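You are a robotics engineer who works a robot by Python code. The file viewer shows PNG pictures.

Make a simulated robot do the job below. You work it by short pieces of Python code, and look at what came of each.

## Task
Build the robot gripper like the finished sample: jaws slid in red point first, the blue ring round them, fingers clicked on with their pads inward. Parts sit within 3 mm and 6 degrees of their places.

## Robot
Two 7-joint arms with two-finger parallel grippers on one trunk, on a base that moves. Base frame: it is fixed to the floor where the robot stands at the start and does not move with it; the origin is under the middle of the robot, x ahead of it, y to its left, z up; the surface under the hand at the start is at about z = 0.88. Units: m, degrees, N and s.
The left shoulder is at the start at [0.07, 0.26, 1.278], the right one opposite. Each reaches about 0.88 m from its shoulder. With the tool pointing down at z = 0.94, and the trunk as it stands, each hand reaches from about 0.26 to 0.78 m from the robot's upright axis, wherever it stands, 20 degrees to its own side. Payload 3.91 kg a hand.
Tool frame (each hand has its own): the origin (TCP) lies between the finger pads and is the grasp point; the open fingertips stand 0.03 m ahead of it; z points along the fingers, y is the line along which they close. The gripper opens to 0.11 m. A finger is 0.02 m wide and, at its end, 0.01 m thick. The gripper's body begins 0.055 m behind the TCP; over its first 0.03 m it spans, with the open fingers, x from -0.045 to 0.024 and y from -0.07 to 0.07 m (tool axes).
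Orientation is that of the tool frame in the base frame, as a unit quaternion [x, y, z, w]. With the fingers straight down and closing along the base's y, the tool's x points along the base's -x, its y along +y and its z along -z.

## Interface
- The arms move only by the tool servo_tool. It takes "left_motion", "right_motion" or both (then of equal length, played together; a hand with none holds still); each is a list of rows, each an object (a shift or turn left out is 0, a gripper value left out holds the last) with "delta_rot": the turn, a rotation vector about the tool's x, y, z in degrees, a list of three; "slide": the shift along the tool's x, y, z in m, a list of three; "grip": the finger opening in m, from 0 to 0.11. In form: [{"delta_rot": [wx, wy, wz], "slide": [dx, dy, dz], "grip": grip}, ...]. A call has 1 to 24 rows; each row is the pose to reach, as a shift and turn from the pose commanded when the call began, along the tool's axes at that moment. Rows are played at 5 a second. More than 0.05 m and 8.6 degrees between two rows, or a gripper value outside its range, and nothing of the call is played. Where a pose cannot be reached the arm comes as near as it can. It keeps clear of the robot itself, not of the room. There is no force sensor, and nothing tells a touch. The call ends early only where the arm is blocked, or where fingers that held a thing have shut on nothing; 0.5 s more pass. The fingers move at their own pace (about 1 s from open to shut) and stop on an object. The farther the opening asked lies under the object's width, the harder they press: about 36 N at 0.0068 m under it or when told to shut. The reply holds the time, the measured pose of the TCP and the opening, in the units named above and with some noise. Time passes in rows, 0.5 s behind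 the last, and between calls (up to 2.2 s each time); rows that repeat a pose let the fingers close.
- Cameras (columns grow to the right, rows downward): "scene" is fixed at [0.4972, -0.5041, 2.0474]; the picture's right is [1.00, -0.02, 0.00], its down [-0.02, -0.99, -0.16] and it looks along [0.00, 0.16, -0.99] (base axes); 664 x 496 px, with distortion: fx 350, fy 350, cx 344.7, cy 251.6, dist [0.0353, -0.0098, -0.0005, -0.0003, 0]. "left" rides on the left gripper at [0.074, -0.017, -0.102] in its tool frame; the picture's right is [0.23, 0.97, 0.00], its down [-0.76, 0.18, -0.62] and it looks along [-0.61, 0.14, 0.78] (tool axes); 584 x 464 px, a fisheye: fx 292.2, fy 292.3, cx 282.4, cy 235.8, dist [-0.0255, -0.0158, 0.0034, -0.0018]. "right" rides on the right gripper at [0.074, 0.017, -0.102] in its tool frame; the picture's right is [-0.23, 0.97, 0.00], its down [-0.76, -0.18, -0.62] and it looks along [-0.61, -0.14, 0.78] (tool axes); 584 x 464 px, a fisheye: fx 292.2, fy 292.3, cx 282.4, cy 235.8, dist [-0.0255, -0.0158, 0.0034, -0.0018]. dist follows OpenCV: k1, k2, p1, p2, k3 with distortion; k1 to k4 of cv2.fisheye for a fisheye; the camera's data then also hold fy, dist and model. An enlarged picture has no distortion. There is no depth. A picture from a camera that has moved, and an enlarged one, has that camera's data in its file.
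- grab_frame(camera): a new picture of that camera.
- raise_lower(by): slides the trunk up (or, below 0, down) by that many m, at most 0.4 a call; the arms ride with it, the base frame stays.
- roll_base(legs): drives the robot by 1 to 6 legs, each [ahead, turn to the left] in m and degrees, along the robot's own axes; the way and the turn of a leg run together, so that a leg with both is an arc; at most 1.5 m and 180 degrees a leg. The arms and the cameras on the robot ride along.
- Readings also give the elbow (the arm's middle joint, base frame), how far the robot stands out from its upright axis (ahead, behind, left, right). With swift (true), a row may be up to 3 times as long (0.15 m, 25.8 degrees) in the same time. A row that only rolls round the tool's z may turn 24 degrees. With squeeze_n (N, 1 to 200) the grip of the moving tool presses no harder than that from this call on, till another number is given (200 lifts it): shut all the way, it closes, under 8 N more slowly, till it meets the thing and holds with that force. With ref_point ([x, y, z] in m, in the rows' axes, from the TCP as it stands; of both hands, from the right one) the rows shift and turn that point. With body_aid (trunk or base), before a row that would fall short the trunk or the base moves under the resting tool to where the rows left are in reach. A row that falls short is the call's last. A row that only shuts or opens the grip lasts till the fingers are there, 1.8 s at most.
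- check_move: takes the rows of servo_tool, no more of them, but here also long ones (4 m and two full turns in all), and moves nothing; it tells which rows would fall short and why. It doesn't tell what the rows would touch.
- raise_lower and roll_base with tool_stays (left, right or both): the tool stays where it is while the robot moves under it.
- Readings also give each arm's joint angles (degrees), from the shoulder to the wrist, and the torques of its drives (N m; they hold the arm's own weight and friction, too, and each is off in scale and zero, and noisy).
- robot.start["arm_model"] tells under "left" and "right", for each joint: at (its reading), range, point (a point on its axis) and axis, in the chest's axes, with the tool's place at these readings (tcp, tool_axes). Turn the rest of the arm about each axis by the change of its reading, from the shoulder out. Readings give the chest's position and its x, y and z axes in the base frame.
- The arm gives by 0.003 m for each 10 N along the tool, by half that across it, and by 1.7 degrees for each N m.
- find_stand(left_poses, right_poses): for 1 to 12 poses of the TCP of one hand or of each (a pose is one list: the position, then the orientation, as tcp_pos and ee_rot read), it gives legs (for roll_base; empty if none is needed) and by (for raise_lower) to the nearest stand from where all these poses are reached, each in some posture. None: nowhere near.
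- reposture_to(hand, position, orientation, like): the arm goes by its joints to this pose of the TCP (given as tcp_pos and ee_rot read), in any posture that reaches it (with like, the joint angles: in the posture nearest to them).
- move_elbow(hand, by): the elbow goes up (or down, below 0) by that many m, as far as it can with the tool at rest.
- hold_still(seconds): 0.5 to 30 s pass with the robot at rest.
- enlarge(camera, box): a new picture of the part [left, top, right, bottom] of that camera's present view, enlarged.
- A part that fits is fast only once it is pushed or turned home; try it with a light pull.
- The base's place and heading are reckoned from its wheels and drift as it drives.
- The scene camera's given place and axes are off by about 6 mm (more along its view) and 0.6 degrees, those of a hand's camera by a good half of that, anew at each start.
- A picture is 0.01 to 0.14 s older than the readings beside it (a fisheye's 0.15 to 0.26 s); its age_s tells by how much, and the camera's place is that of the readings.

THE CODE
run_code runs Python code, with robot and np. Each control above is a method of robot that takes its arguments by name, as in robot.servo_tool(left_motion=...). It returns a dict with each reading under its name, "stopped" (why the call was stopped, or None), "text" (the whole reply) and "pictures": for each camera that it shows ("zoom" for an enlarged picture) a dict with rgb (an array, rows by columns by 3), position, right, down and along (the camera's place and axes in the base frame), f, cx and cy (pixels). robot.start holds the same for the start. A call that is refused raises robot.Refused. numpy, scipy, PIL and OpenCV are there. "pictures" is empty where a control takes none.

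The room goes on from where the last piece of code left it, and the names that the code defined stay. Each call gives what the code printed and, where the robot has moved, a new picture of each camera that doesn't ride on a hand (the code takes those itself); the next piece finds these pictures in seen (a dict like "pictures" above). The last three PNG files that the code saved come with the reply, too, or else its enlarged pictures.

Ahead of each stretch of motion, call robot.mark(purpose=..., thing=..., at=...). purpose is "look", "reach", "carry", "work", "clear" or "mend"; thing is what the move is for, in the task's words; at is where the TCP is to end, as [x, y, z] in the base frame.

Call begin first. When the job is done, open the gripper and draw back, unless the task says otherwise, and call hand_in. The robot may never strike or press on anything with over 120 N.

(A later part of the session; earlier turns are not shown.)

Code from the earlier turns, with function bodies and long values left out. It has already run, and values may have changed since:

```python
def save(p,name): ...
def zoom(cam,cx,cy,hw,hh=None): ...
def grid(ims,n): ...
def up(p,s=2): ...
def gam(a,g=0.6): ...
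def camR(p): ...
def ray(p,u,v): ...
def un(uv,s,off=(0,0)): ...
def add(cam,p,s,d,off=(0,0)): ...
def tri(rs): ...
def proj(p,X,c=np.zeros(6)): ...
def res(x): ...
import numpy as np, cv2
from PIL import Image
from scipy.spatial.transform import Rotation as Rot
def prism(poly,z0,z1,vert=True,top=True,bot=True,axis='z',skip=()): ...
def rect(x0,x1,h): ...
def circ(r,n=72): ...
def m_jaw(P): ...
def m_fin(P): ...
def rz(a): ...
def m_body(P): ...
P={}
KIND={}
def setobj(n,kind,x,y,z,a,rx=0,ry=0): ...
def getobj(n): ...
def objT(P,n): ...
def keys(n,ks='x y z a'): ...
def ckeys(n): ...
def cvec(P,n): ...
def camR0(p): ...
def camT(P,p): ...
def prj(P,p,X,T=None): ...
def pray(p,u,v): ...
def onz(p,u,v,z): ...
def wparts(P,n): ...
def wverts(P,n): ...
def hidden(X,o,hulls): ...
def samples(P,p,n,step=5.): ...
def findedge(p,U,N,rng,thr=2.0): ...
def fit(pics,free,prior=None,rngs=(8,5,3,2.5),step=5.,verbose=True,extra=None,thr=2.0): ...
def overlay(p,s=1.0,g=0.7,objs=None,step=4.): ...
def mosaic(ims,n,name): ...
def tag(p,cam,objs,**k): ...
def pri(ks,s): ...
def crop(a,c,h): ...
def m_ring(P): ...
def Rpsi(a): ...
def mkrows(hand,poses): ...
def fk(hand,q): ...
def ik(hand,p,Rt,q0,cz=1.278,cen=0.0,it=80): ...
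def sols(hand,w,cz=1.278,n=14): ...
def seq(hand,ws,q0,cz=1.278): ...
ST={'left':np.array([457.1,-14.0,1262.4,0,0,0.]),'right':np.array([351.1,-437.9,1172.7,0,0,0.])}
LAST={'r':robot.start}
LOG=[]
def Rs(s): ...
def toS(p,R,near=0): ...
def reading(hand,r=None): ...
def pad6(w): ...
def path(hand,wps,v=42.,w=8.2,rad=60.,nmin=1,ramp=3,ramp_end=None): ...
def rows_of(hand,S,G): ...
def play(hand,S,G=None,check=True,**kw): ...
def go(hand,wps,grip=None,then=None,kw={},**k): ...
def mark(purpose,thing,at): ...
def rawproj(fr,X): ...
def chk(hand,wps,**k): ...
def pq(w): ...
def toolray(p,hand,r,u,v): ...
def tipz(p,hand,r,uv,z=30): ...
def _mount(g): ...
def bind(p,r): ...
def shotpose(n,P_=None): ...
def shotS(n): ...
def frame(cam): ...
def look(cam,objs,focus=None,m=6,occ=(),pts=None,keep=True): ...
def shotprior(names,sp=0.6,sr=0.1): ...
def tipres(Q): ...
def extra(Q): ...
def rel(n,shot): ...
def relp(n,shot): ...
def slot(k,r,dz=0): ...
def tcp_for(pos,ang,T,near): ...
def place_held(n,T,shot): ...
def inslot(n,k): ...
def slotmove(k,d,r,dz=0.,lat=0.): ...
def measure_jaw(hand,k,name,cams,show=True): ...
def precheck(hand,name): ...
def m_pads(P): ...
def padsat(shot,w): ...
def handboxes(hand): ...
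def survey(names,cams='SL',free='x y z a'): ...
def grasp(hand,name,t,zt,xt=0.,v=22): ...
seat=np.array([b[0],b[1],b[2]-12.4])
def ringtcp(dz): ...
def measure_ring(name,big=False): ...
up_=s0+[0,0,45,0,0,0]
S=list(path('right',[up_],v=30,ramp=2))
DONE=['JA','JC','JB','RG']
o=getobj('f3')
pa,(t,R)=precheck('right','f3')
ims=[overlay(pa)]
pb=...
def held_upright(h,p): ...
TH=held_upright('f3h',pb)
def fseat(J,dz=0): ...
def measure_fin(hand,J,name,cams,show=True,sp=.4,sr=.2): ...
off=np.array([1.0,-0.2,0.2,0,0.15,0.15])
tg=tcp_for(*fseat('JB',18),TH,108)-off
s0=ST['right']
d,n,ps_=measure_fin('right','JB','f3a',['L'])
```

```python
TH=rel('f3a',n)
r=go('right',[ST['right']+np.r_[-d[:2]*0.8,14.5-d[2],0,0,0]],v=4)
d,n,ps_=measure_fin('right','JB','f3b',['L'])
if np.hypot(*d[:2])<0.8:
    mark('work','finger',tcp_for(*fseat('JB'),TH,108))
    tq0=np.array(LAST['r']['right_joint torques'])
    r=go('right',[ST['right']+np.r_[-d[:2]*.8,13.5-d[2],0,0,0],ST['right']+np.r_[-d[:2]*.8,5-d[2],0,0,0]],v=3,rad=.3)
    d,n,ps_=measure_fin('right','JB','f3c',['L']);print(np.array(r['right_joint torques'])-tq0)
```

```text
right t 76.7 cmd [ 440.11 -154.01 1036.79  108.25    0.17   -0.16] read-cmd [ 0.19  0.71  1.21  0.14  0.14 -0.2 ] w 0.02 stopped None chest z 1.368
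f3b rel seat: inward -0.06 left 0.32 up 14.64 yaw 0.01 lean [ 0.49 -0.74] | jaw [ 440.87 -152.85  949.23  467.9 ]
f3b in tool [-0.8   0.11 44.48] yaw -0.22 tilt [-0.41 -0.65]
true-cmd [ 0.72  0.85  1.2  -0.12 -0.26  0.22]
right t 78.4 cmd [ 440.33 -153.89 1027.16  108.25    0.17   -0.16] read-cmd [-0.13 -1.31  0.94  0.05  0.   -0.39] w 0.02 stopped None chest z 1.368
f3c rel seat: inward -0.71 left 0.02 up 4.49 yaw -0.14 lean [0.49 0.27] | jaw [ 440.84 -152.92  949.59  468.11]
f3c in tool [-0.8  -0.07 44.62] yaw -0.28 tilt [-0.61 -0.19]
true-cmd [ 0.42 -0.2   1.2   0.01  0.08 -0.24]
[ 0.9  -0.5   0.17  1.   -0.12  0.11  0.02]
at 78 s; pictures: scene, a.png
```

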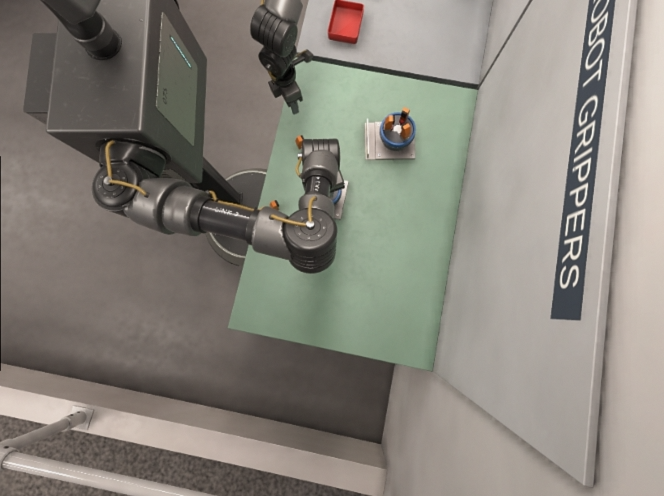

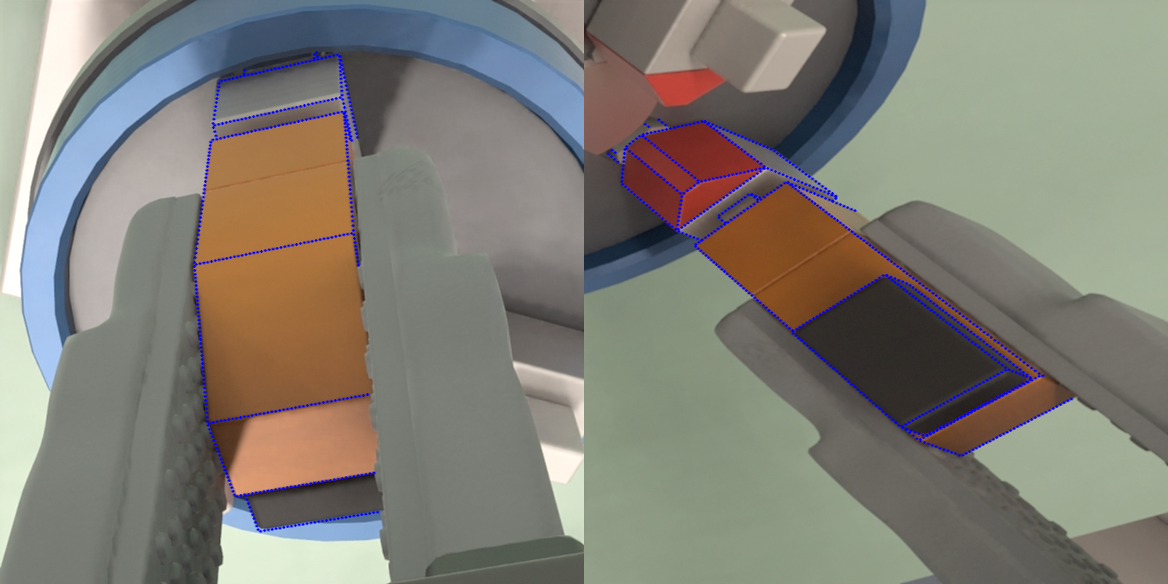

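```python
def force(hand,r0,r1):
    q=r1[hand+'_joint angles'];t,R,pts,ax=fk(hand,q);J=np.cross(ax,t+R[:,2]*0.04-pts)
    return np.linalg.lstsq(J,np.array(r1[hand+'_joint torques'])-np.array(r0[hand+'_joint torques']),rcond=None)[0].round(1)
r0=LAST['r'];home=ST['right']+np.r_[-d[:2]*.6,-d[2],0,0,0]
r=go('right',[home+[0,0,-5.5,0,0,0]],v=3)
d,n,ps_=measure_fin('right','JB','f3d',['L']);print(force('right',r0,r))
```

```text
right t 80.1 cmd [ 440.21 -153.47 1017.16  108.25    0.17   -0.16] read-cmd [-0.01 -0.13  7.34  0.14 -0.02 -0.23] w 0.02 stopped None chest z 1.3685
f3d rel seat: inward -0.61 left -0.09 up 0.42 yaw 0.18 lean [0.77 0.05] | jaw [ 440.69 -153.14  949.64  468.  ]
f3d in tool [-0.67 -0.07 44.3 ] yaw -0.15 tilt [-0.82 -0.15]
true-cmd [ 0.6  -0.46  6.84  0.09 -0.06 -0.02]
[  0.7   4.3 -19.3]
at 80 s; pictures: scene, a.png
```

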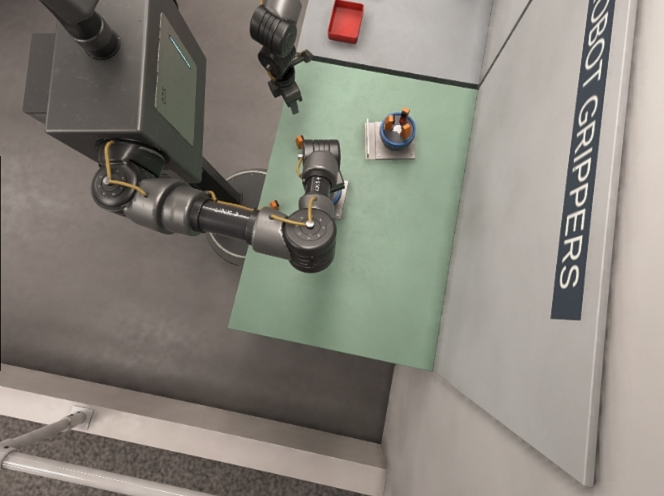

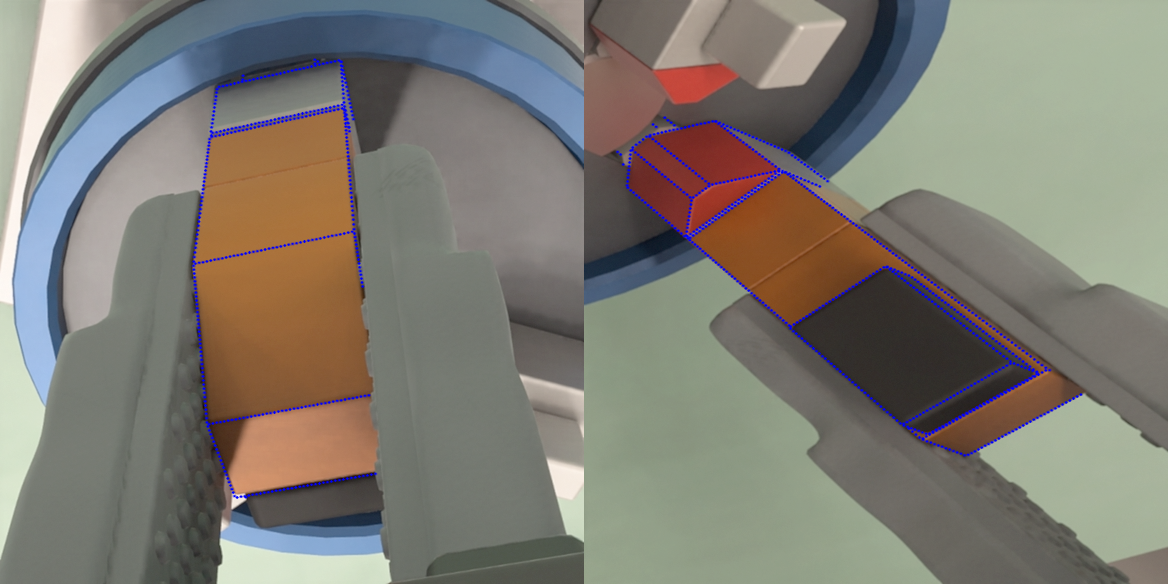

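```python
TH=rel('f3d',n);neutral=ST['right']+[0,0,5.65,0,0,0]
r=go('right',[neutral+[0,0,2.7,0,0,0]],v=4,ramp=2)
d,n,ps_=measure_fin('right','JB','f3e',['L']);print(force('right',r0,r))
```

```text
right t 81.4 cmd [ 440.21 -153.47 1025.51  108.25    0.17   -0.16] read-cmd [ 1.29  0.17 -1.71  0.14  0.11 -0.04] w 0.02 stopped None chest z 1.3682
f3e rel seat: inward -1.02 left 0.05 up 0.21 yaw 0.03 lean [0.79 0.13] | jaw [ 440.95 -153.    950.23  468.06]
f3e in tool [-0.22  0.06 44.46] yaw -0.18 tilt [-1.18 -0.26]
true-cmd [ 0.79 -0.59 -0.96  0.03  0.33 -0.09]
[2.  0.1 1.3]
at 81 s; pictures: scene, a.png
```

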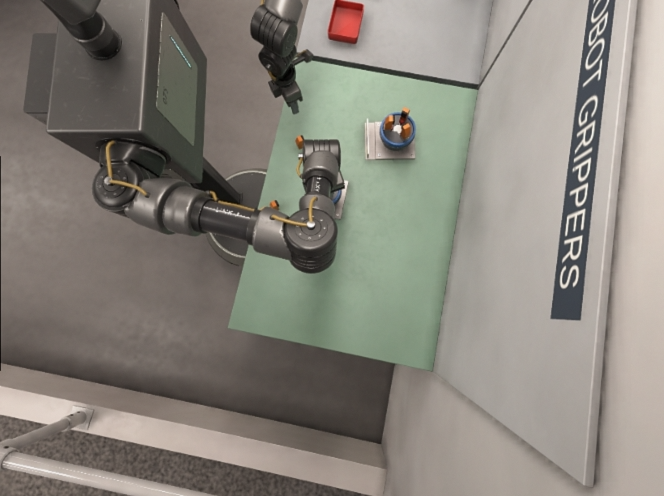

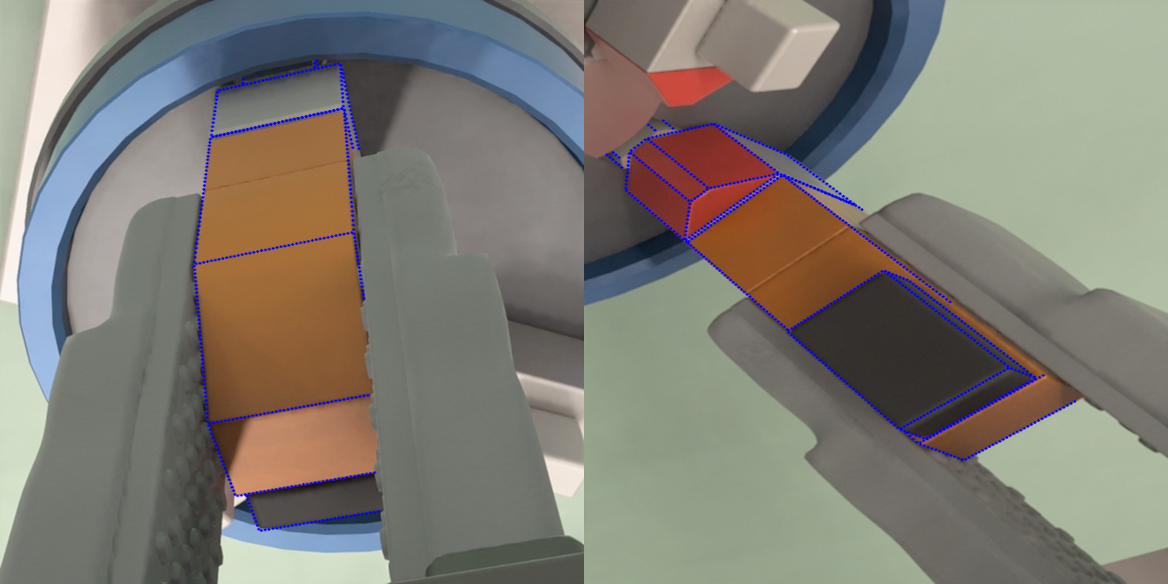

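```python
def release(hand,thing,dz=50,g=44):
    s0=ST[hand].copy();up_=s0+[0,0,dz,0,0,0];up_[4:]=0
    mark('clear',thing,up_)
    S=list(path(hand,[up_],v=30,ramp=2,ramp_end=2))
    return play(hand,[s0]+S,[g]+[None]*len(S))
r=release('right','finger')
setobj('FB','fin',*fseat('JB',-0.3)[0],P['JB.a']);P['JB.z']=949.6;DONE=['JA','JC','JB','RG','FB']
o=getobj('f2');tg=pad6([o[0],o[1],P['ZT']+44,o[3]+180])-np.array([.6,0,0,0,0,0])
wps=[[350,-148,1062,150],tg+[22,8,75,-8,0,0],tg+[0,0,50,0,0,0]]
S=chk('right',wps+[tg],rad=[50,20,5],v=44)
mark('reach','finger',tg)
r=go('right',wps,rad=[50,20],v=44);print(r['right_joint angles'])
pa,(t,R)=precheck('right','f2')
ps_=survey(['FB','JB','JC'],'LS');inslot('JB',1);inslot('FB',1);inslot('JC',2)
mosaic([overlay(p) for p in [pa]+ps_[:2]],3,'a.png')
```

```text
right t 83.8 cmd [ 440.21 -153.47 1075.51  108.25    0.      0.  ] read-cmd [-0.51 -0.33 -0.21  0.14  0.28 -0.2 ] w 0.0435 stopped None chest z 1.3668
18 every row is in reach
right t 87.4 cmd [ 257.97 -156.9   973.4   205.7     0.      0.  ] read-cmd [-0.47 -0.2  -0.8   0.17  0.11  0.03] w 0.0435 stopped None chest z 1.3673
[83.9, 7.7, -125.7, 142.4, -70.8, -32.2, 15.1]
n 461 median|r| 0.60 R87.4.c0=0.92(0.13) R87.4.c1=0.88(0.06) R87.4.c2=0.84(0.22) R87.4.c3=0.07(0.05) R87.4.c4=0.10(0.06) R87.4.c5=-0.27(0.09)
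true-cmd [ 1.12  0.15 -0.59 -0.09  0.14  0.13]
f2 in tool [-0.43  0.2  93.4 ] yaw -179.91 tilt [-0.06 -0.18]
JB r 37.95 lat 0.17 above floor -1.29 yaw 0.77 lean out 0.00 lean lat 0.00
FB r 37.11 lat 0.24 above floor 29.07 yaw 0.29 lean out 0.00 lean lat 0.00
JC r 36.57 lat 0.05 above floor -0.81 yaw 0.34 lean out 0.00 lean lat 0.00
at 87 s; pictures: scene, a.png
```

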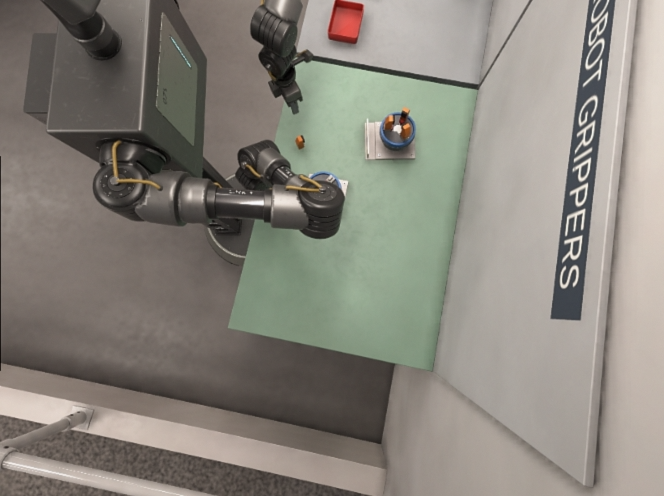

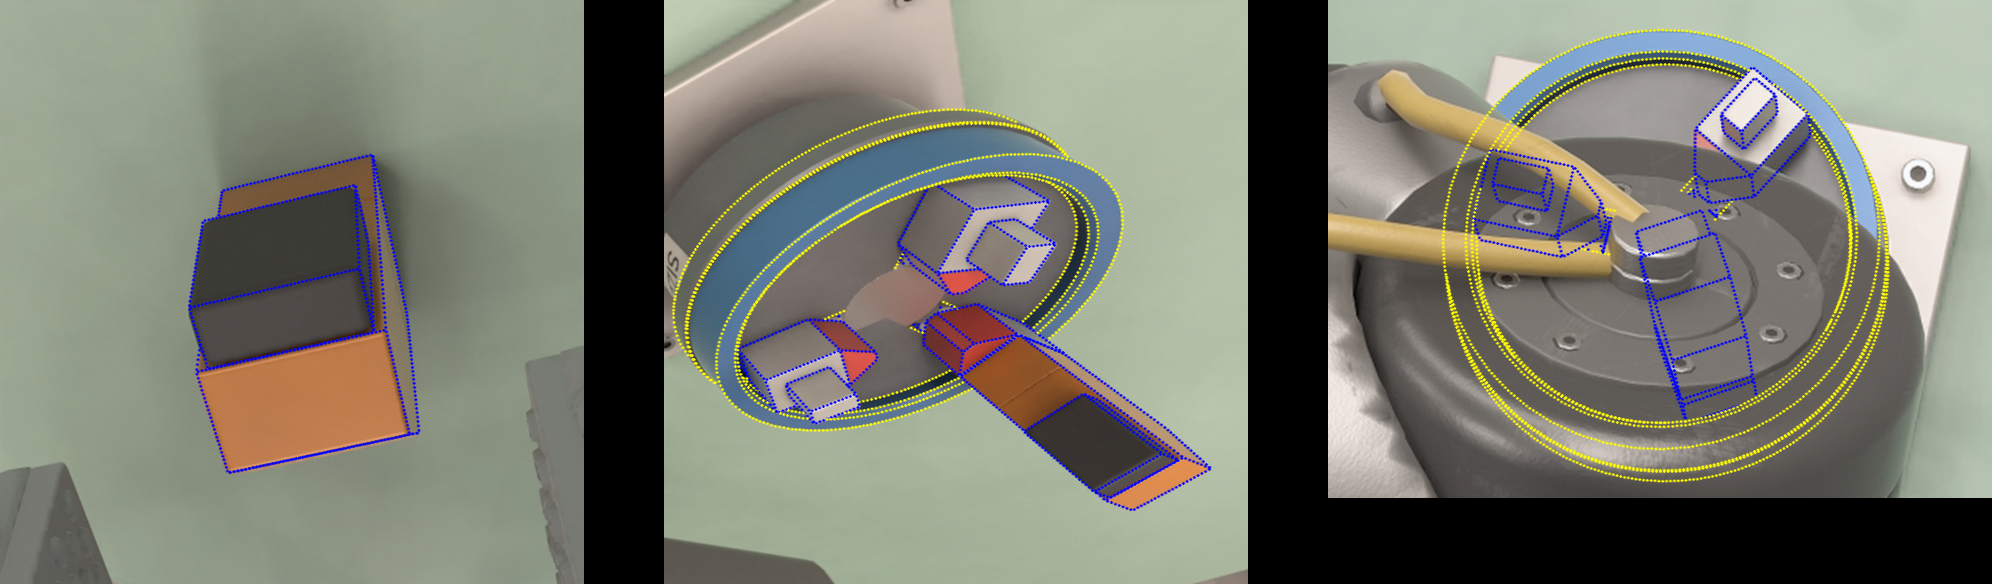

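```python
setobj('JB','jaw',*slot(1,36.7,-0.7)[0],107.8);setobj('FB','fin',*fseat('JB',0.3)[0],107.8)
ps_=survey(['FB','JB'],'L','x y a');inslot('JB',1);inslot('FB',1)
pb,TH=grasp('right','f2',t,44.6,0);TH=held_upright('f2h',pb)
Image.fromarray(overlay(pb)).save('b.png')
assert 0.018<LAST['r']['right_width']<0.021 and np.abs(TH[0]-[0,0,44.4]).max()<2
off=np.array([0.8,0.6,0.9,0,0,0])
tg=tcp_for(*fseat('JC',17),TH,228)-off;print(tg)
mark('carry','finger',tcp_for(*fseat('JC'),TH,228))
s0=ST['right']
wps=[s0+[2,1,42,0,0,0],[335,-122,1066,212],tg+[-8,4,28,-1,0,0],tg]
S=path('right',wps,rad=[25,45,24],v=36);print(S[:,:4].round(0).tolist())
r=go('right',wps,rad=[25,45,24],v=36)
d,n,ps_=measure_fin('right','JC','f2a',['L'])
```

```text
JB r 36.97 lat 0.27 above floor -0.70 yaw 0.61 lean out 0.00 lean lat 0.00
FB r 36.13 lat 0.33 above floor 29.25 yaw 0.17 lean out 0.00 lean lat 0.00
right t 89.7 cmd [ 257.45 -157.05  924.6   205.7     0.      0.  ] read-cmd [ 0.45 -0.45 -0.6   0.06  0.09  0.14] w 0.0198 stopped None chest z 1.3673
n 381 median|r| 0.31 f2h.x=258.90(0.06) f2h.y=-157.22(0.05) f2h.z=880.16(0.13) f2h.a=25.76(0.14) f2h.rx=0.03(0.05) f2h.ry=0.09(0.07)
f2h in tool [ 0.56  0.04 43.87] yaw 179.98 tilt [0.03 0.01]
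n 374 median|r| 0.31 f2h.x=258.88(0.06) f2h.y=-157.25(0.03) f2h.z=880.05(0.09) f2h.a=25.79(0.14)
f2h in tool [ 0.53  0.07 43.98] yaw -179.98 tilt [-0.03 -0.06]
[ 453.5087  -91.4554 1039.1673   48.0247   -0.0163   -0.0631]
[[258.0, -157.0, 934.0, 206.0], [260.0, -156.0, 955.0, 206.0], [274.0, -150.0, 985.0, 207.0], [294.0, -140.0, 1013.0, 209.0], [316.0, -131.0, 1040.0, 209.0], [332.0, -124.0, 1053.0, 201.0], [342.0, -121.0, 1059.0, 193.0], [350.0, -118.0, 1062.0, 185.0], [357.0, -115.0, 1064.0, 177.0], [363.0, -113.0, 1065.0, 169.0], [369.0, -111.0, 1066.0, 160.0], [375.0, -110.0, 1066.0, 152.0], [381.0, -108.0, 1066.0, 144.0], [386.0, -106.0, 1067.0, 136.0], [391.0, -104.0, 1067.0, 128.0], [397.0, -103.0, 1067.0, 120.0], [402.0, -101.0, 1067.0, 111.0], [408.0, -99.0, 1067.0, 103.0], [413.0, -98.0, 1067.0, 95.0], [419.0, -96.0, 1067.0, 87.0], [424.0, -94.0, 1067.0, 79.0], [430.0, -92.0, 1066.0, 71.0], [436.0, -91.0, 1065.0, 62.0], [443.0, -90.0, 1060.0, 54.0], [449.0, -90.0, 1052.0, 49.0], [453.0, -91.0, 1042.0, 48.0], [453.0, -91.0, 1039.0, 48.0], [454.0, -91.0, 1039.0, 48.0]]
Traceback (most recent call last):
  File "code54", line 13, in <module>
    r=go('right',wps,rad=[25,45,24],v=36)
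AssertionError: 28
at 90 s; pictures: scene, b.png
```

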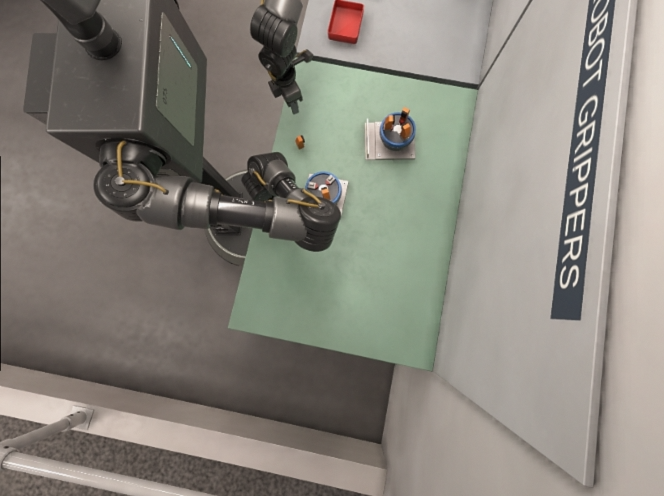

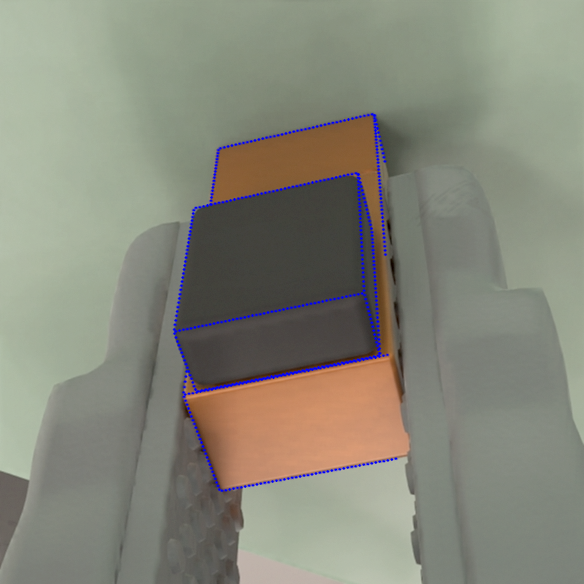

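```python
S=chk('left',[(344,71,1040,207.3),(344,71,924,207.3),(344,71,1060,207.3),(454,-91,1070,47.7),(454,-91,1020,47.7)],rad=1)
setobj('JA','jaw',*slot(0,36.5,-0.65)[0],347.6)
off=np.array([0.8,0.4,0.9,0,0,0])
tg=tcp_for(*fseat('JA',16.5),TH,168)-off;print(tg)
mark('carry','finger',tcp_for(*fseat('JA'),TH,168))
s0=ST['right']
wps=[s0+[2,1,42,0,0,0],[335,-125,1066,182],tg+[-4,0,28,1,0,0],tg]
S=path('right',wps,rad=[25,45,24],v=34);print(S[:,:4].round(0).tolist())
r=go('right',wps,rad=[25,45,24],v=34)
d,n,ps_=measure_fin('right','JA','f2a',['L'])
```

```text
24 every row is in reach
[ 393.2853 -110.5107 1038.8231  167.5831    0.0629    0.017 ]
[[258.0, -157.0, 933.0, 206.0], [259.0, -156.0, 951.0, 206.0], [269.0, -152.0, 978.0, 203.0], [286.0, -145.0, 1002.0, 197.0], [304.0, -138.0, 1025.0, 192.0], [323.0, -130.0, 1048.0, 186.0], [348.0, -122.0, 1064.0, 179.0], [377.0, -114.0, 1065.0, 172.0], [391.0, -111.0, 1050.0, 168.0], [393.0, -111.0, 1041.0, 168.0], [393.0, -111.0, 1039.0, 168.0], [393.0, -111.0, 1039.0, 168.0]]
right t 92.3 cmd [ 393.29 -110.51 1038.82  167.58    0.06    0.02] read-cmd [-0.59 -0.09 -0.32  0.01 -0.19 -0.12] w 0.0198 stopped None chest z 1.367
f2a rel seat: inward -0.23 left -0.36 up 14.96 yaw -0.41 lean [-0.27  0.44] | jaw [ 394.1  -109.93  949.75  347.96]
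f2a in tool [ 0.5  -0.06 44.24] yaw 179.96 tilt [-0.05  0.08]
true-cmd [ 0.44  0.65 -0.23  0.01 -0.62 -0.12]
at 92 s; pictures: scene, a.png
```

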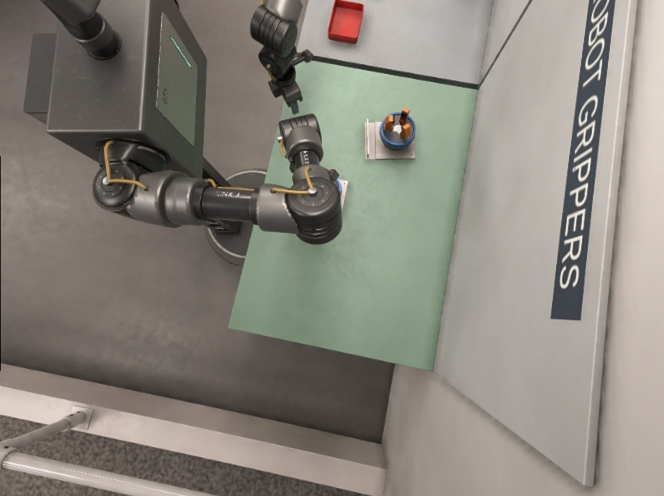

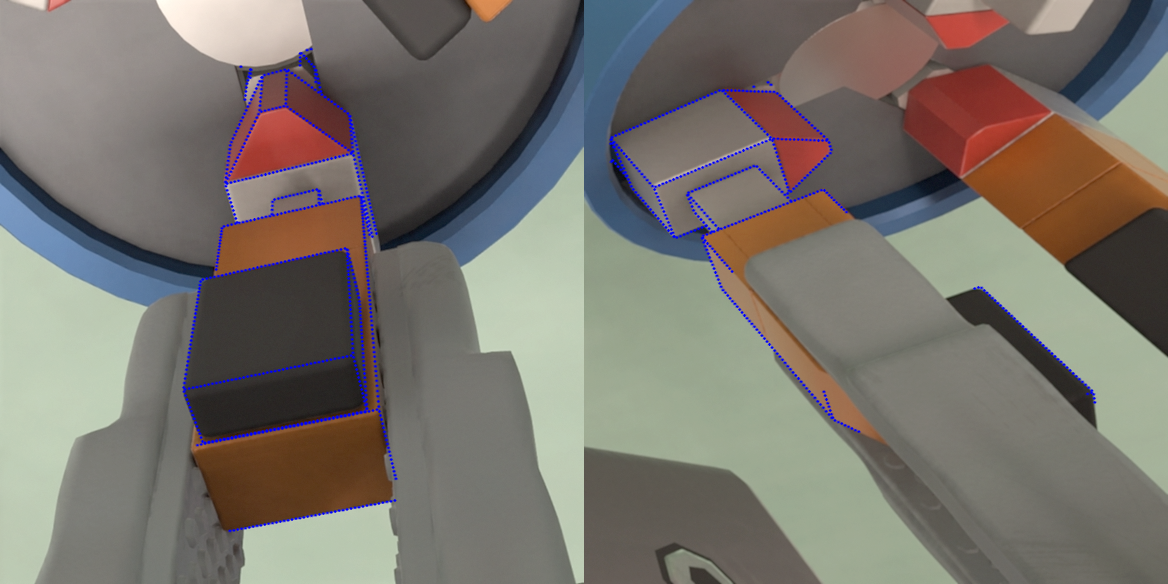

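```python
def click(hand,J,nm,cams,d,n):
    global TH
    TH=rel(nm+'a',n);mark('work','finger',tcp_for(*fseat(J),TH,ST[hand][3]))
    r0=go(hand,[ST[hand]+np.r_[-d[:2]*.8,13.8-d[2],0,0,0],ST[hand]+np.r_[-d[:2]*.8,6-d[2],0,0,0]],v=3,rad=.3)
    d,n,ps=measure_fin(hand,J,nm+'c',cams)
    assert d[2]<8
    o0=(shotS(n)-ST[hand])[2]
    r=go(hand,[ST[hand]+np.r_[-d[:2]*.5,-d[2]-5.8,0,0,0]],v=3)
    d,n,ps1=measure_fin(hand,J,nm+'d',cams);print(force(hand,r0,r))
    assert d[2]<1
    give=(shotS(n)-ST[hand])[2]-o0;print('give',give)
    r=go(hand,[ST[hand]+[0,0,give+2.9,0,0,0]],v=4,ramp=2)
    d,n,ps2=measure_fin(hand,J,nm+'e',cams);print(force(hand,r0,r),'held back',o0-(shotS(n)-ST[hand])[2])
    mosaic([gam(p['rgb'],.7) for p in ps1[1::2]+ps2[1::2]],len(cams)+1,'a.png');return d,n
d,n=click('right','JA','f2',['L'],d,n)
```

```text
right t 94.0 cmd [ 393.53 -110.27 1029.86  167.58    0.06    0.02] read-cmd [ 0.17 -0.53 -0.66  0.01 -0.19 -0.12] w 0.0198 stopped None chest z 1.367
f2c rel seat: inward 0.16 left -0.17 up 5.85 yaw -0.09 lean [-0.31  0.43] | jaw [ 394.2  -109.88  949.87  347.68]
f2c in tool [ 0.46 -0.07 44.33] yaw 179.94 tilt [-0.1  0.1]
true-cmd [ 0.76  0.54 -0.16  0.06 -0.62 -0.1 ]
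right t 95.9 cmd [ 393.47 -110.17 1018.21  167.58    0.06    0.02] read-cmd [ 0.13  0.07  5.09  0.01 -0.19 -0.12] w 0.0198 stopped None chest z 1.3681
f2d rel seat: inward -0.11 left -0.19 up 0.02 yaw 0.39 lean [-0.2   0.54] | jaw [ 394.06 -109.73  949.89  347.3 ]
f2d in tool [ 0.41 -0.02 44.34] yaw 180.00 tilt [-0.    0.02]
true-cmd [ 0.49  0.68  5.68  0.11 -0.65 -0.09]
[ -0.1   1.  -13.1]
give 5.845156935436762
right t 97.2 cmd [ 393.47 -110.17 1026.96  167.58    0.06    0.02] read-cmd [-0.17  0.57 -0.06  0.01 -0.19 -0.12] w 0.0198 stopped None chest z 1.3681
f2e rel seat: inward 0.09 left 0.08 up 3.03 yaw 0.12 lean [-0.36  0.45] | jaw [ 394.17 -109.87  949.87  347.42]
f2e in tool [ 0.45 -0.08 44.38] yaw 179.94 tilt [-0.14  0.08]
true-cmd [ 0.79  0.71 -0.02  0.02 -0.63 -0.11]
[-1.6 -0.4  1.3] held back -0.13997404432052463
at 97 s; pictures: scene, a.png
```

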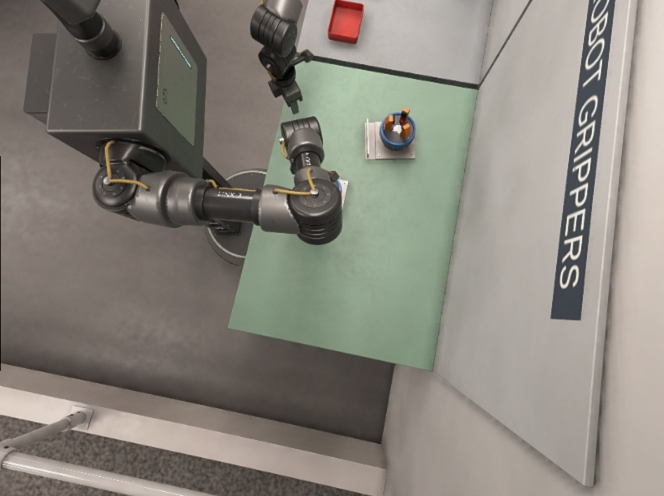

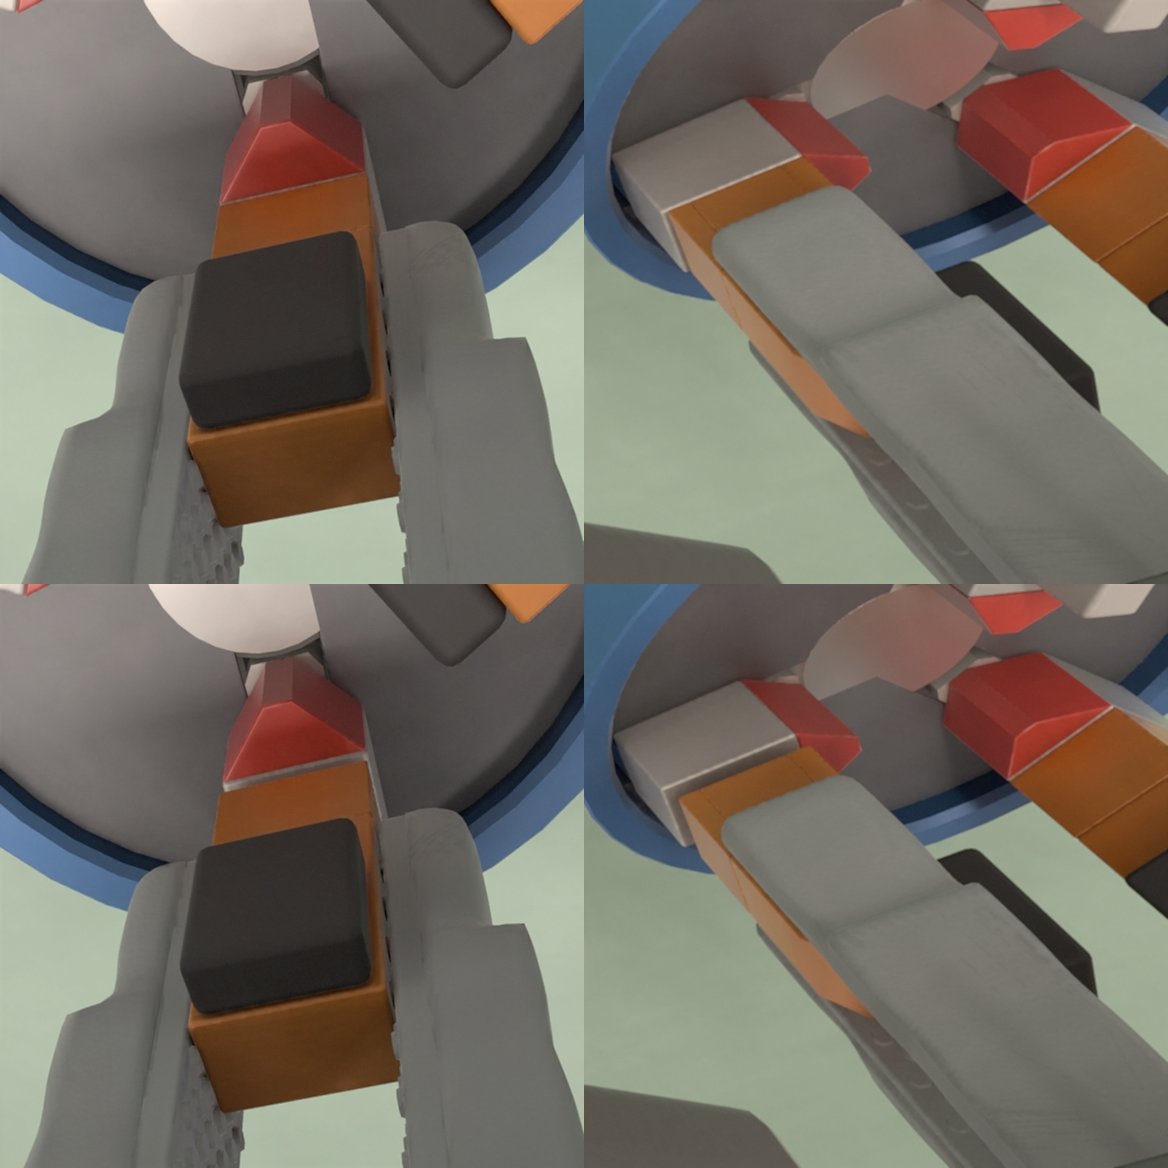

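```python
def click(hand,J,nm,cams,d,n,over=8.3,pull=2.4,purpose='work'):
    global TH
    TH=rel(nm+'a',n);mark(purpose,'finger',tcp_for(*fseat(J),TH,ST[hand][3]))
    r0=go(hand,[ST[hand]+np.r_[-d[:2]*.8,13.8-d[2],0,0,0],ST[hand]+np.r_[-d[:2]*.8,6-d[2],0,0,0]],v=3.5,rad=.3)
    d,n,ps=measure_fin(hand,J,nm+'c',cams)
    assert d[2]<8
    o0=(shotS(n)-ST[hand])[2]
    r=go(hand,[ST[hand]+np.r_[-d[:2]*.5,-d[2]-over,0,0,0]],v=3.5)
    d,n,ps1=measure_fin(hand,J,nm+'d',cams);print(force(hand,r0,r))
    assert d[2]<1
    give=(shotS(n)-ST[hand])[2]-o0;print('give',give)
    r=go(hand,[ST[hand]+[0,0,give+pull,0,0,0]],v=4,ramp=2)
    d,n,ps2=measure_fin(hand,J,nm+'e',cams);print(force(hand,r0,r),'held back',o0-(shotS(n)-ST[hand])[2])
    mosaic([gam(p['rgb'],.7) for p in ps1[1::2]+ps2[1::2]],len(cams)+1,'a.png');return d,n
tg=ST['right']+[0,0,16,0,0,0];mark('mend','finger',tg)
r=go('right',[tg],v=8,ramp=2)
d,n,ps_=measure_fin('right','JA','f2xa',['L'])
d,n=click('right','JA','f2x',['L'],d,n,purpose='mend')
```

```text
right t 98.5 cmd [ 393.47 -110.17 1042.96  167.58    0.06    0.02] read-cmd [-0.67  1.17 -0.36  0.01 -0.19 -0.12] w 0.0198 stopped None chest z 1.367
f2xa rel seat: inward -0.38 left 0.02 up 17.46 yaw -0.17 lean [-0.36  0.46] | jaw [ 394.08 -109.98  949.76  347.77]
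f2xa in tool [ 0.38 -0.06 44.48] yaw 179.97 tilt [-0.12  0.04]
true-cmd [ 0.26  0.63 -1.6   0.05 -0.6  -0.14]
right t 100.2 cmd [ 393.77 -110.25 1031.49  167.58    0.06    0.02] read-cmd [-0.57  0.15  0.11  0.01 -0.19 -0.12] w 0.0198 stopped None chest z 1.367
f2xc rel seat: inward 0.12 left 0.11 up 7.36 yaw -0.19 lean [-0.32  0.47] | jaw [ 394.1  -110.01  949.75  347.81]
f2xc in tool [ 0.46 -0.1  44.42] yaw 179.97 tilt [-0.12  0.09]
true-cmd [ 0.45  0.67 -0.32  0.06 -0.65 -0.1 ]
right t 102.1 cmd [ 393.7  -110.29 1015.84  167.58    0.06    0.02] read-cmd [-0.3   0.69  8.56  0.01 -0.3  -0.11] w 0.0198 stopped None chest z 1.3659
f2xd rel seat: inward -0.07 left -0.16 up 0.11 yaw 0.22 lean [-0.27  0.59] | jaw [ 394.01 -109.7   949.83  347.49]
f2xd in tool [ 0.38  0.03 44.29] yaw -179.98 tilt [-0.01 -0.01]
true-cmd [ 0.25  0.93  8.03  0.1  -0.68 -0.14]
[  0.    1.7 -21.8]
give 8.35148620723703
right t 103.6 cmd [ 393.7  -110.29 1026.59  167.58    0.06    0.02] read-cmd [-1.7   0.89 -1.69  0.01 -0.05  0.1 ] w 0.0198 stopped None chest z 1.3665
f2xe rel seat: inward -0.21 left 0.12 up 0.30 yaw -0.26 lean [-0.08  0.38] | jaw [ 394.21 -110.05  950.41  347.87]
f2xe in tool [ 0.43 -0.06 44.3 ] yaw 179.92 tilt [-0.07  0.06]
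true-cmd [ 0.47  0.67 -1.93  0.1  -0.5   0.07]
[1.7 0.2 0.7] held back 1.6073604508269455
at 104 s; pictures: scene, a.png
```

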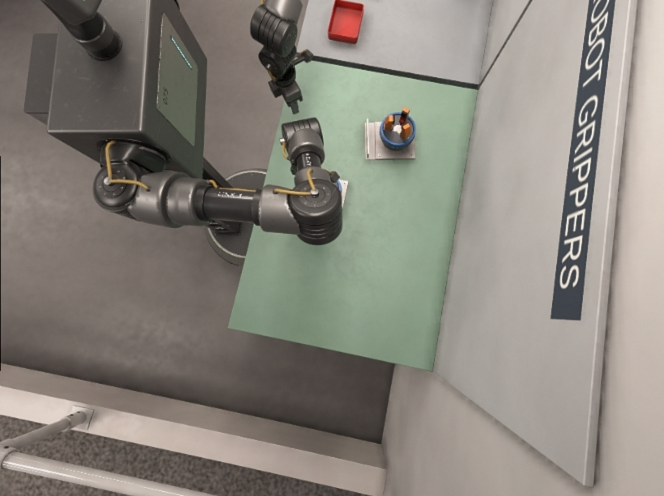

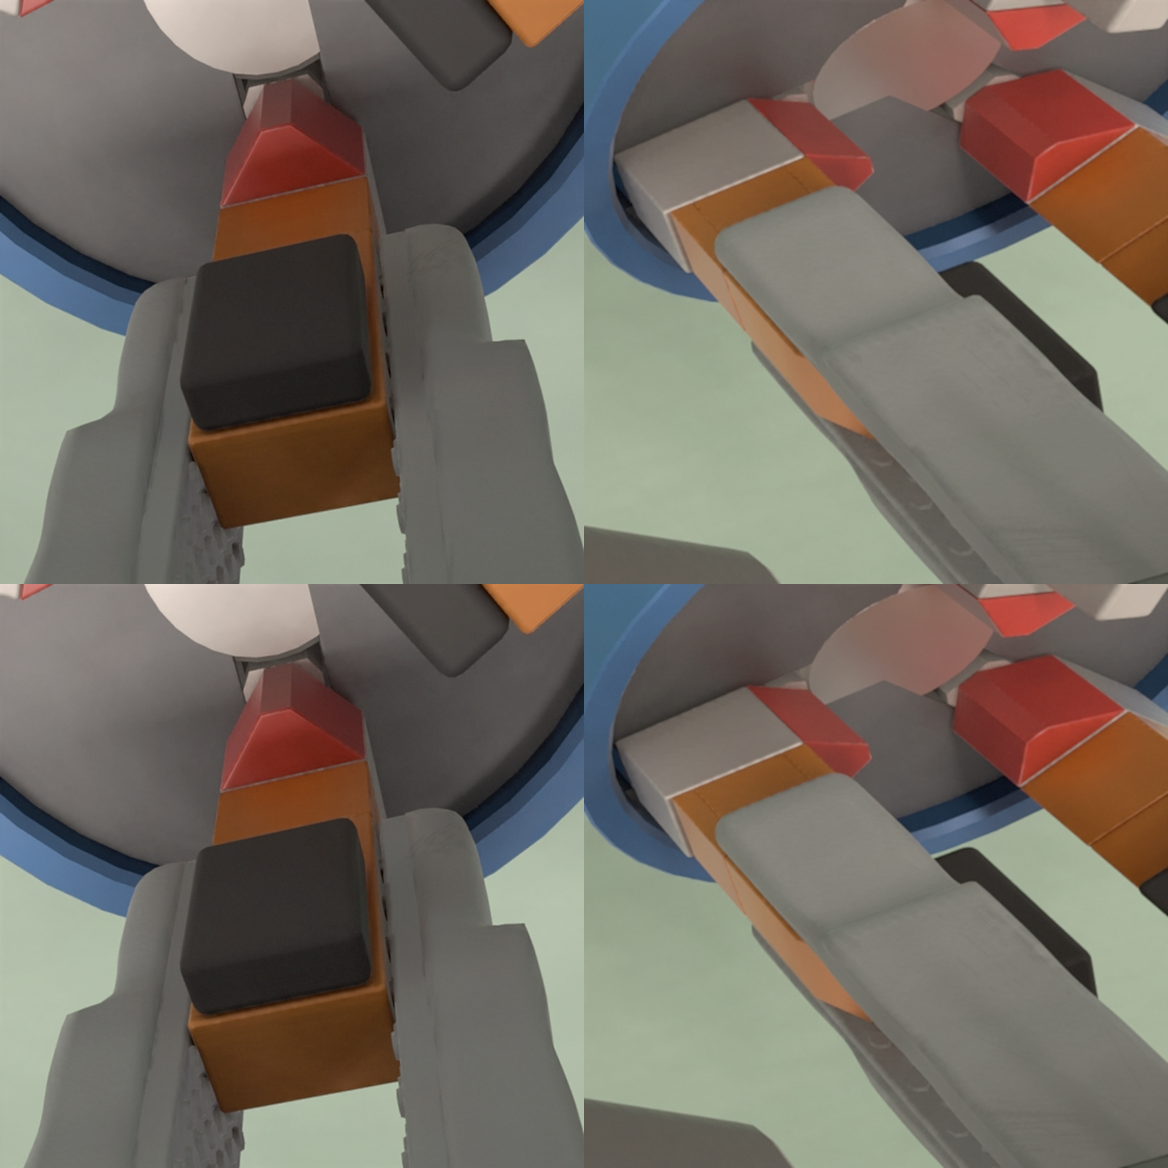

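```python
TH=rel('f2xe',n)
r=robot.hold_still(seconds=0.5);LAST['r']=r;LOG.append(('right',ST['right'].copy(),r));print((reading('right')-ST['right']).round(2))
d,n,ps_=measure_fin('right','JA','f2y',['L'])
for h,s_,r_ in LOG[-16:]:print(r_['t'],s_[2].round(1),r_['right_joint torques'],r_['right_joint angles'])
```

```text
[-1.7   0.89 -1.69  0.01 -0.05  0.1 ]
f2y rel seat: inward -0.12 left 0.17 up 0.29 yaw -0.61 lean [-0.03  0.36] | jaw [ 394.1  -110.08  950.44  348.18]
f2y in tool [ 0.42 -0.05 44.26] yaw 179.91 tilt [-0.03  0.06]
true-cmd [ 0.48  0.66 -1.95  0.08 -0.47  0.06]
76.7 1036.8 [19.68, 0.2, 6.25, -1.12, -0.01, 0.07, -0.02] [96.2, 21.3, -113.9, 116.5, -67.7, -4.6, 74.7]
78.4 1027.2 [20.58, -0.3, 6.42, -0.12, -0.13, 0.18, 0.0] [94.9, 21.1, -114.4, 115.8, -67.3, -5.8, 74.1]
80.1 1017.2 [13.68, -2.01, 3.67, -0.55, 1.02, 0.09, 0.03] [94.3, 20.9, -114.5, 114.9, -67.2, -6.0, 73.4]
81.4 1025.5 [21.88, -0.21, 6.93, -0.94, -0.08, -0.04, -0.04] [94.4, 21.1, -114.3, 115.3, -67.4, -6.0, 73.8]
83.8 1075.5 [20.0, -1.0, 6.09, -1.04, -0.02, -0.04, 0.02] [101.0, 21.8, -112.2, 119.1, -69.1, 0.1, 76.9]
87.4 973.4 [15.87, -0.09, 3.85, 2.25, -0.09, 0.09, 0.03] [83.9, 7.7, -125.7, 142.4, -70.8, -32.2, 15.1]
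89.7 924.6 [15.47, -0.5, 3.52, 2.8, -0.09, -0.01, 0.08] [76.3, 10.6, -127.2, 134.3, -69.2, -36.9, 5.4]
92.3 1038.8 [20.05, -0.04, 5.99, -0.58, -0.16, 0.11, 0.08] [97.5, 12.6, -115.4, 122.8, -66.2, -6.4, 29.7]
94.0 1029.9 [19.37, -0.06, 6.02, -0.74, -0.08, -0.08, -0.03] [96.3, 12.5, -115.9, 121.9, -65.9, -7.4, 28.9]
95.9 1018.2 [15.43, -1.06, 3.12, -1.0, 0.35, -0.18, 0.09] [95.5, 12.4, -116.2, 121.3, -65.8, -8.0, 28.3]
97.2 1027.0 [19.21, -0.29, 5.99, 0.02, -0.12, 0.03, 0.1] [95.9, 12.4, -115.9, 121.9, -66.1, -7.9, 29.0]
98.5 1043.0 [19.38, -0.49, 6.11, -0.51, -0.18, 0.14, -0.06] [98.6, 12.5, -115.6, 123.2, -65.7, -5.6, 30.0]
100.2 1031.5 [20.21, -0.11, 6.39, -0.08, -0.12, 0.08, 0.06] [97.0, 12.3, -116.3, 122.2, -65.4, -7.0, 29.3]
102.1 1015.8 [13.22, -0.98, 2.24, -0.42, 0.47, -0.41, 0.08] [95.9, 12.2, -116.7, 121.2, -65.3, -7.8, 28.3]
103.6 1026.6 [21.12, 0.02, 6.76, -0.85, -0.29, -0.09, 0.06] [96.0, 12.4, -116.5, 121.6, -65.3, -7.7, 28.5]
104.1 1026.6 [21.11, 0.42, 6.96, -0.22, -0.32, -0.15, 0.02] [96.0, 12.4, -116.5, 121.6, -65.3, -7.7, 28.5]
at 104 s; pictures: scene, a.png
```

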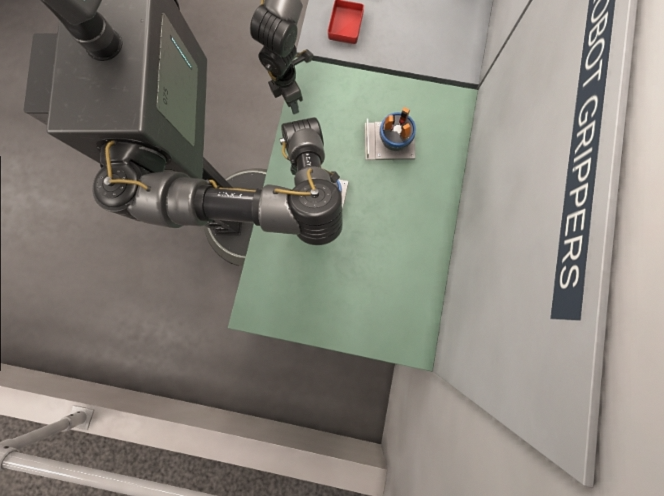

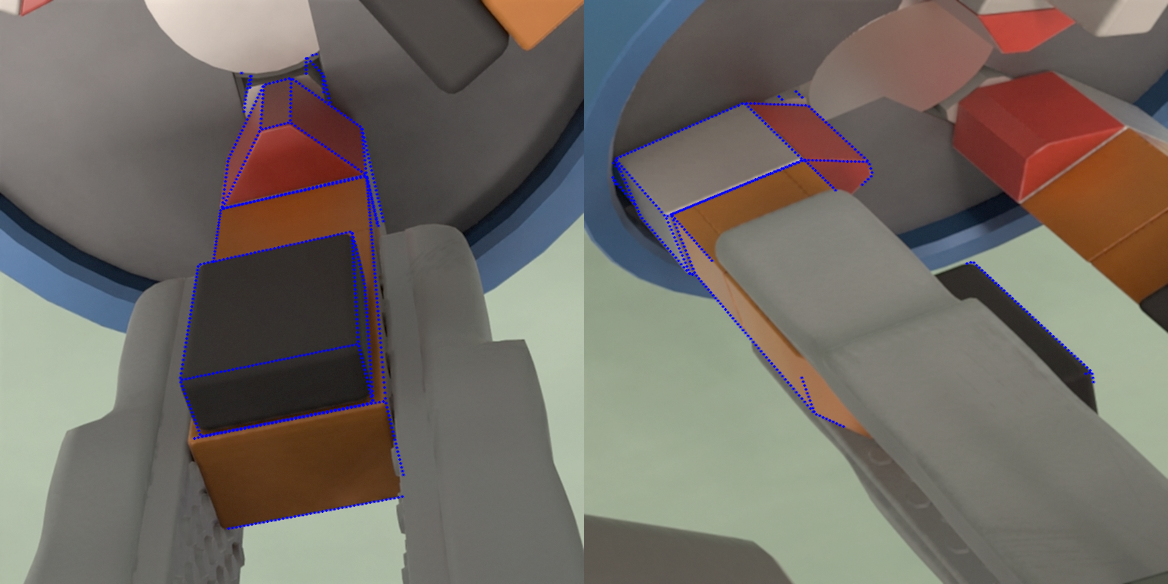

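```python
park=[490,-305,1088,167.6]
mark('clear','finger',park)
s0=ST['right'].copy()
S=list(path('right',[s0+[0,0,80,0,0,0],park],v=40,rad=32));print(np.array(S)[:,:3].round(0).tolist())
r=play('right',[s0]+S,[44]+[None]*len(S))
P['JA.z']=949.75;setobj('FA','fin',*fseat('JA',0.2)[0],P['JA.a']);DONE=['JA','JC','JB','RG','FB','FA']
ps_=survey(['FA','JA','FB','JB','JC','RG'],'SLR')
for k,i in (('JA',0),('FA',0),('JB',1),('FB',1),('JC',2)):inslot(k,i)
mosaic([overlay(p) for p in ps_[:3]],3,'b.png')
o=getobj('f1');tg=pad6([o[0],o[1],P['ZT']+44,o[3]+180])-np.array([1.5,0,-1,0,0,0])
mark('reach','finger',tg)
r=go('left',[tg+[0,4,100,0,0,0],tg+[0,0,52,0,0,0]],rad=40,v=34)
pa,(t,R)=precheck('left','f1');ims=[overlay(pa)]
if np.abs(t[:2]).max()<3 and abs(t[2]-96)<3:
    pb,TH=grasp('left','f1',t,44.6,0);TH=held_upright('f1h',pb);ims.append(overlay(pb))
mosaic(ims,2,'a.png')
```

```text
[[394.0, -110.0, 1036.0], [394.0, -110.0, 1058.0], [395.0, -113.0, 1091.0], [409.0, -141.0, 1104.0], [425.0, -173.0, 1101.0], [441.0, -206.0, 1097.0], [457.0, -238.0, 1094.0], [473.0, -270.0, 1091.0], [484.0, -293.0, 1089.0], [489.0, -303.0, 1088.0], [490.0, -305.0, 1088.0], [490.0, -305.0, 1088.0]]
right t 107.4 cmd [ 490.  -305.  1088.   167.6    0.     0. ] read-cmd [-0.1   0.9  -1.   -0.    0.01  0.11] w 0.0438 stopped None chest z 1.3671
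JA r 36.62 lat -0.01 above floor -0.49 yaw 0.18 lean out 0.00 lean lat 0.00
FA r 36.23 lat -0.08 above floor 29.25 yaw 0.10 lean out 0.00 lean lat 0.00
JB r 36.84 lat 0.28 above floor -0.56 yaw 0.64 lean out 0.00 lean lat 0.00
FB r 36.88 lat 0.24 above floor 29.13 yaw 0.57 lean out 0.00 lean lat 0.00
JC r 36.44 lat 0.01 above floor -0.67 yaw -0.19 lean out 0.00 lean lat 0.00
left t 109.0 cmd [342.53  70.89 976.4  207.34   0.     0.  ] read-cmd [ 0.67  1.31 -0.3   0.2   0.2   0.17] w 0.0421 stopped None chest z 1.3671
n 453 median|r| 0.27 L109.0.c0=1.03(0.09) L109.0.c1=-0.95(0.10) L109.0.c2=1.35(0.19) L109.0.c3=0.10(0.05) L109.0.c4=-0.15(0.05) L109.0.c5=0.12(0.08)
true-cmd [ 1.74  0.36  0.53  0.24  0.31 -0.09]
f1 in tool [-0.76  0.62 97.54] yaw 179.76 tilt [ 0.22 -0.24]
left t 111.3 cmd [342.29  70.53 923.46 207.34   0.     0.  ] read-cmd [ 0.51  0.17 -1.76  0.2   0.06  0.25] w 0.0194 stopped None chest z 1.3673
n 330 median|r| 0.36 f1h.x=342.86(0.06) f1h.y=70.57(0.07) f1h.z=879.08(0.13) f1h.a=27.68(0.15) f1h.rx=-0.15(0.09) f1h.ry=0.39(0.06)
f1h in tool [ 0.48  0.04 43.33] yaw -179.82 tilt [ 0.33 -0.12]
n 331 median|r| 0.61 f1h.x=343.03(0.06) f1h.y=70.48(0.07) f1h.z=878.72(0.11) f1h.a=27.96(0.17)
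f1h in tool [ 0.59  0.2  43.68] yaw -179.54 tilt [-0.09 -0.17]
at 111 s; pictures: scene, b.png, a.png
```

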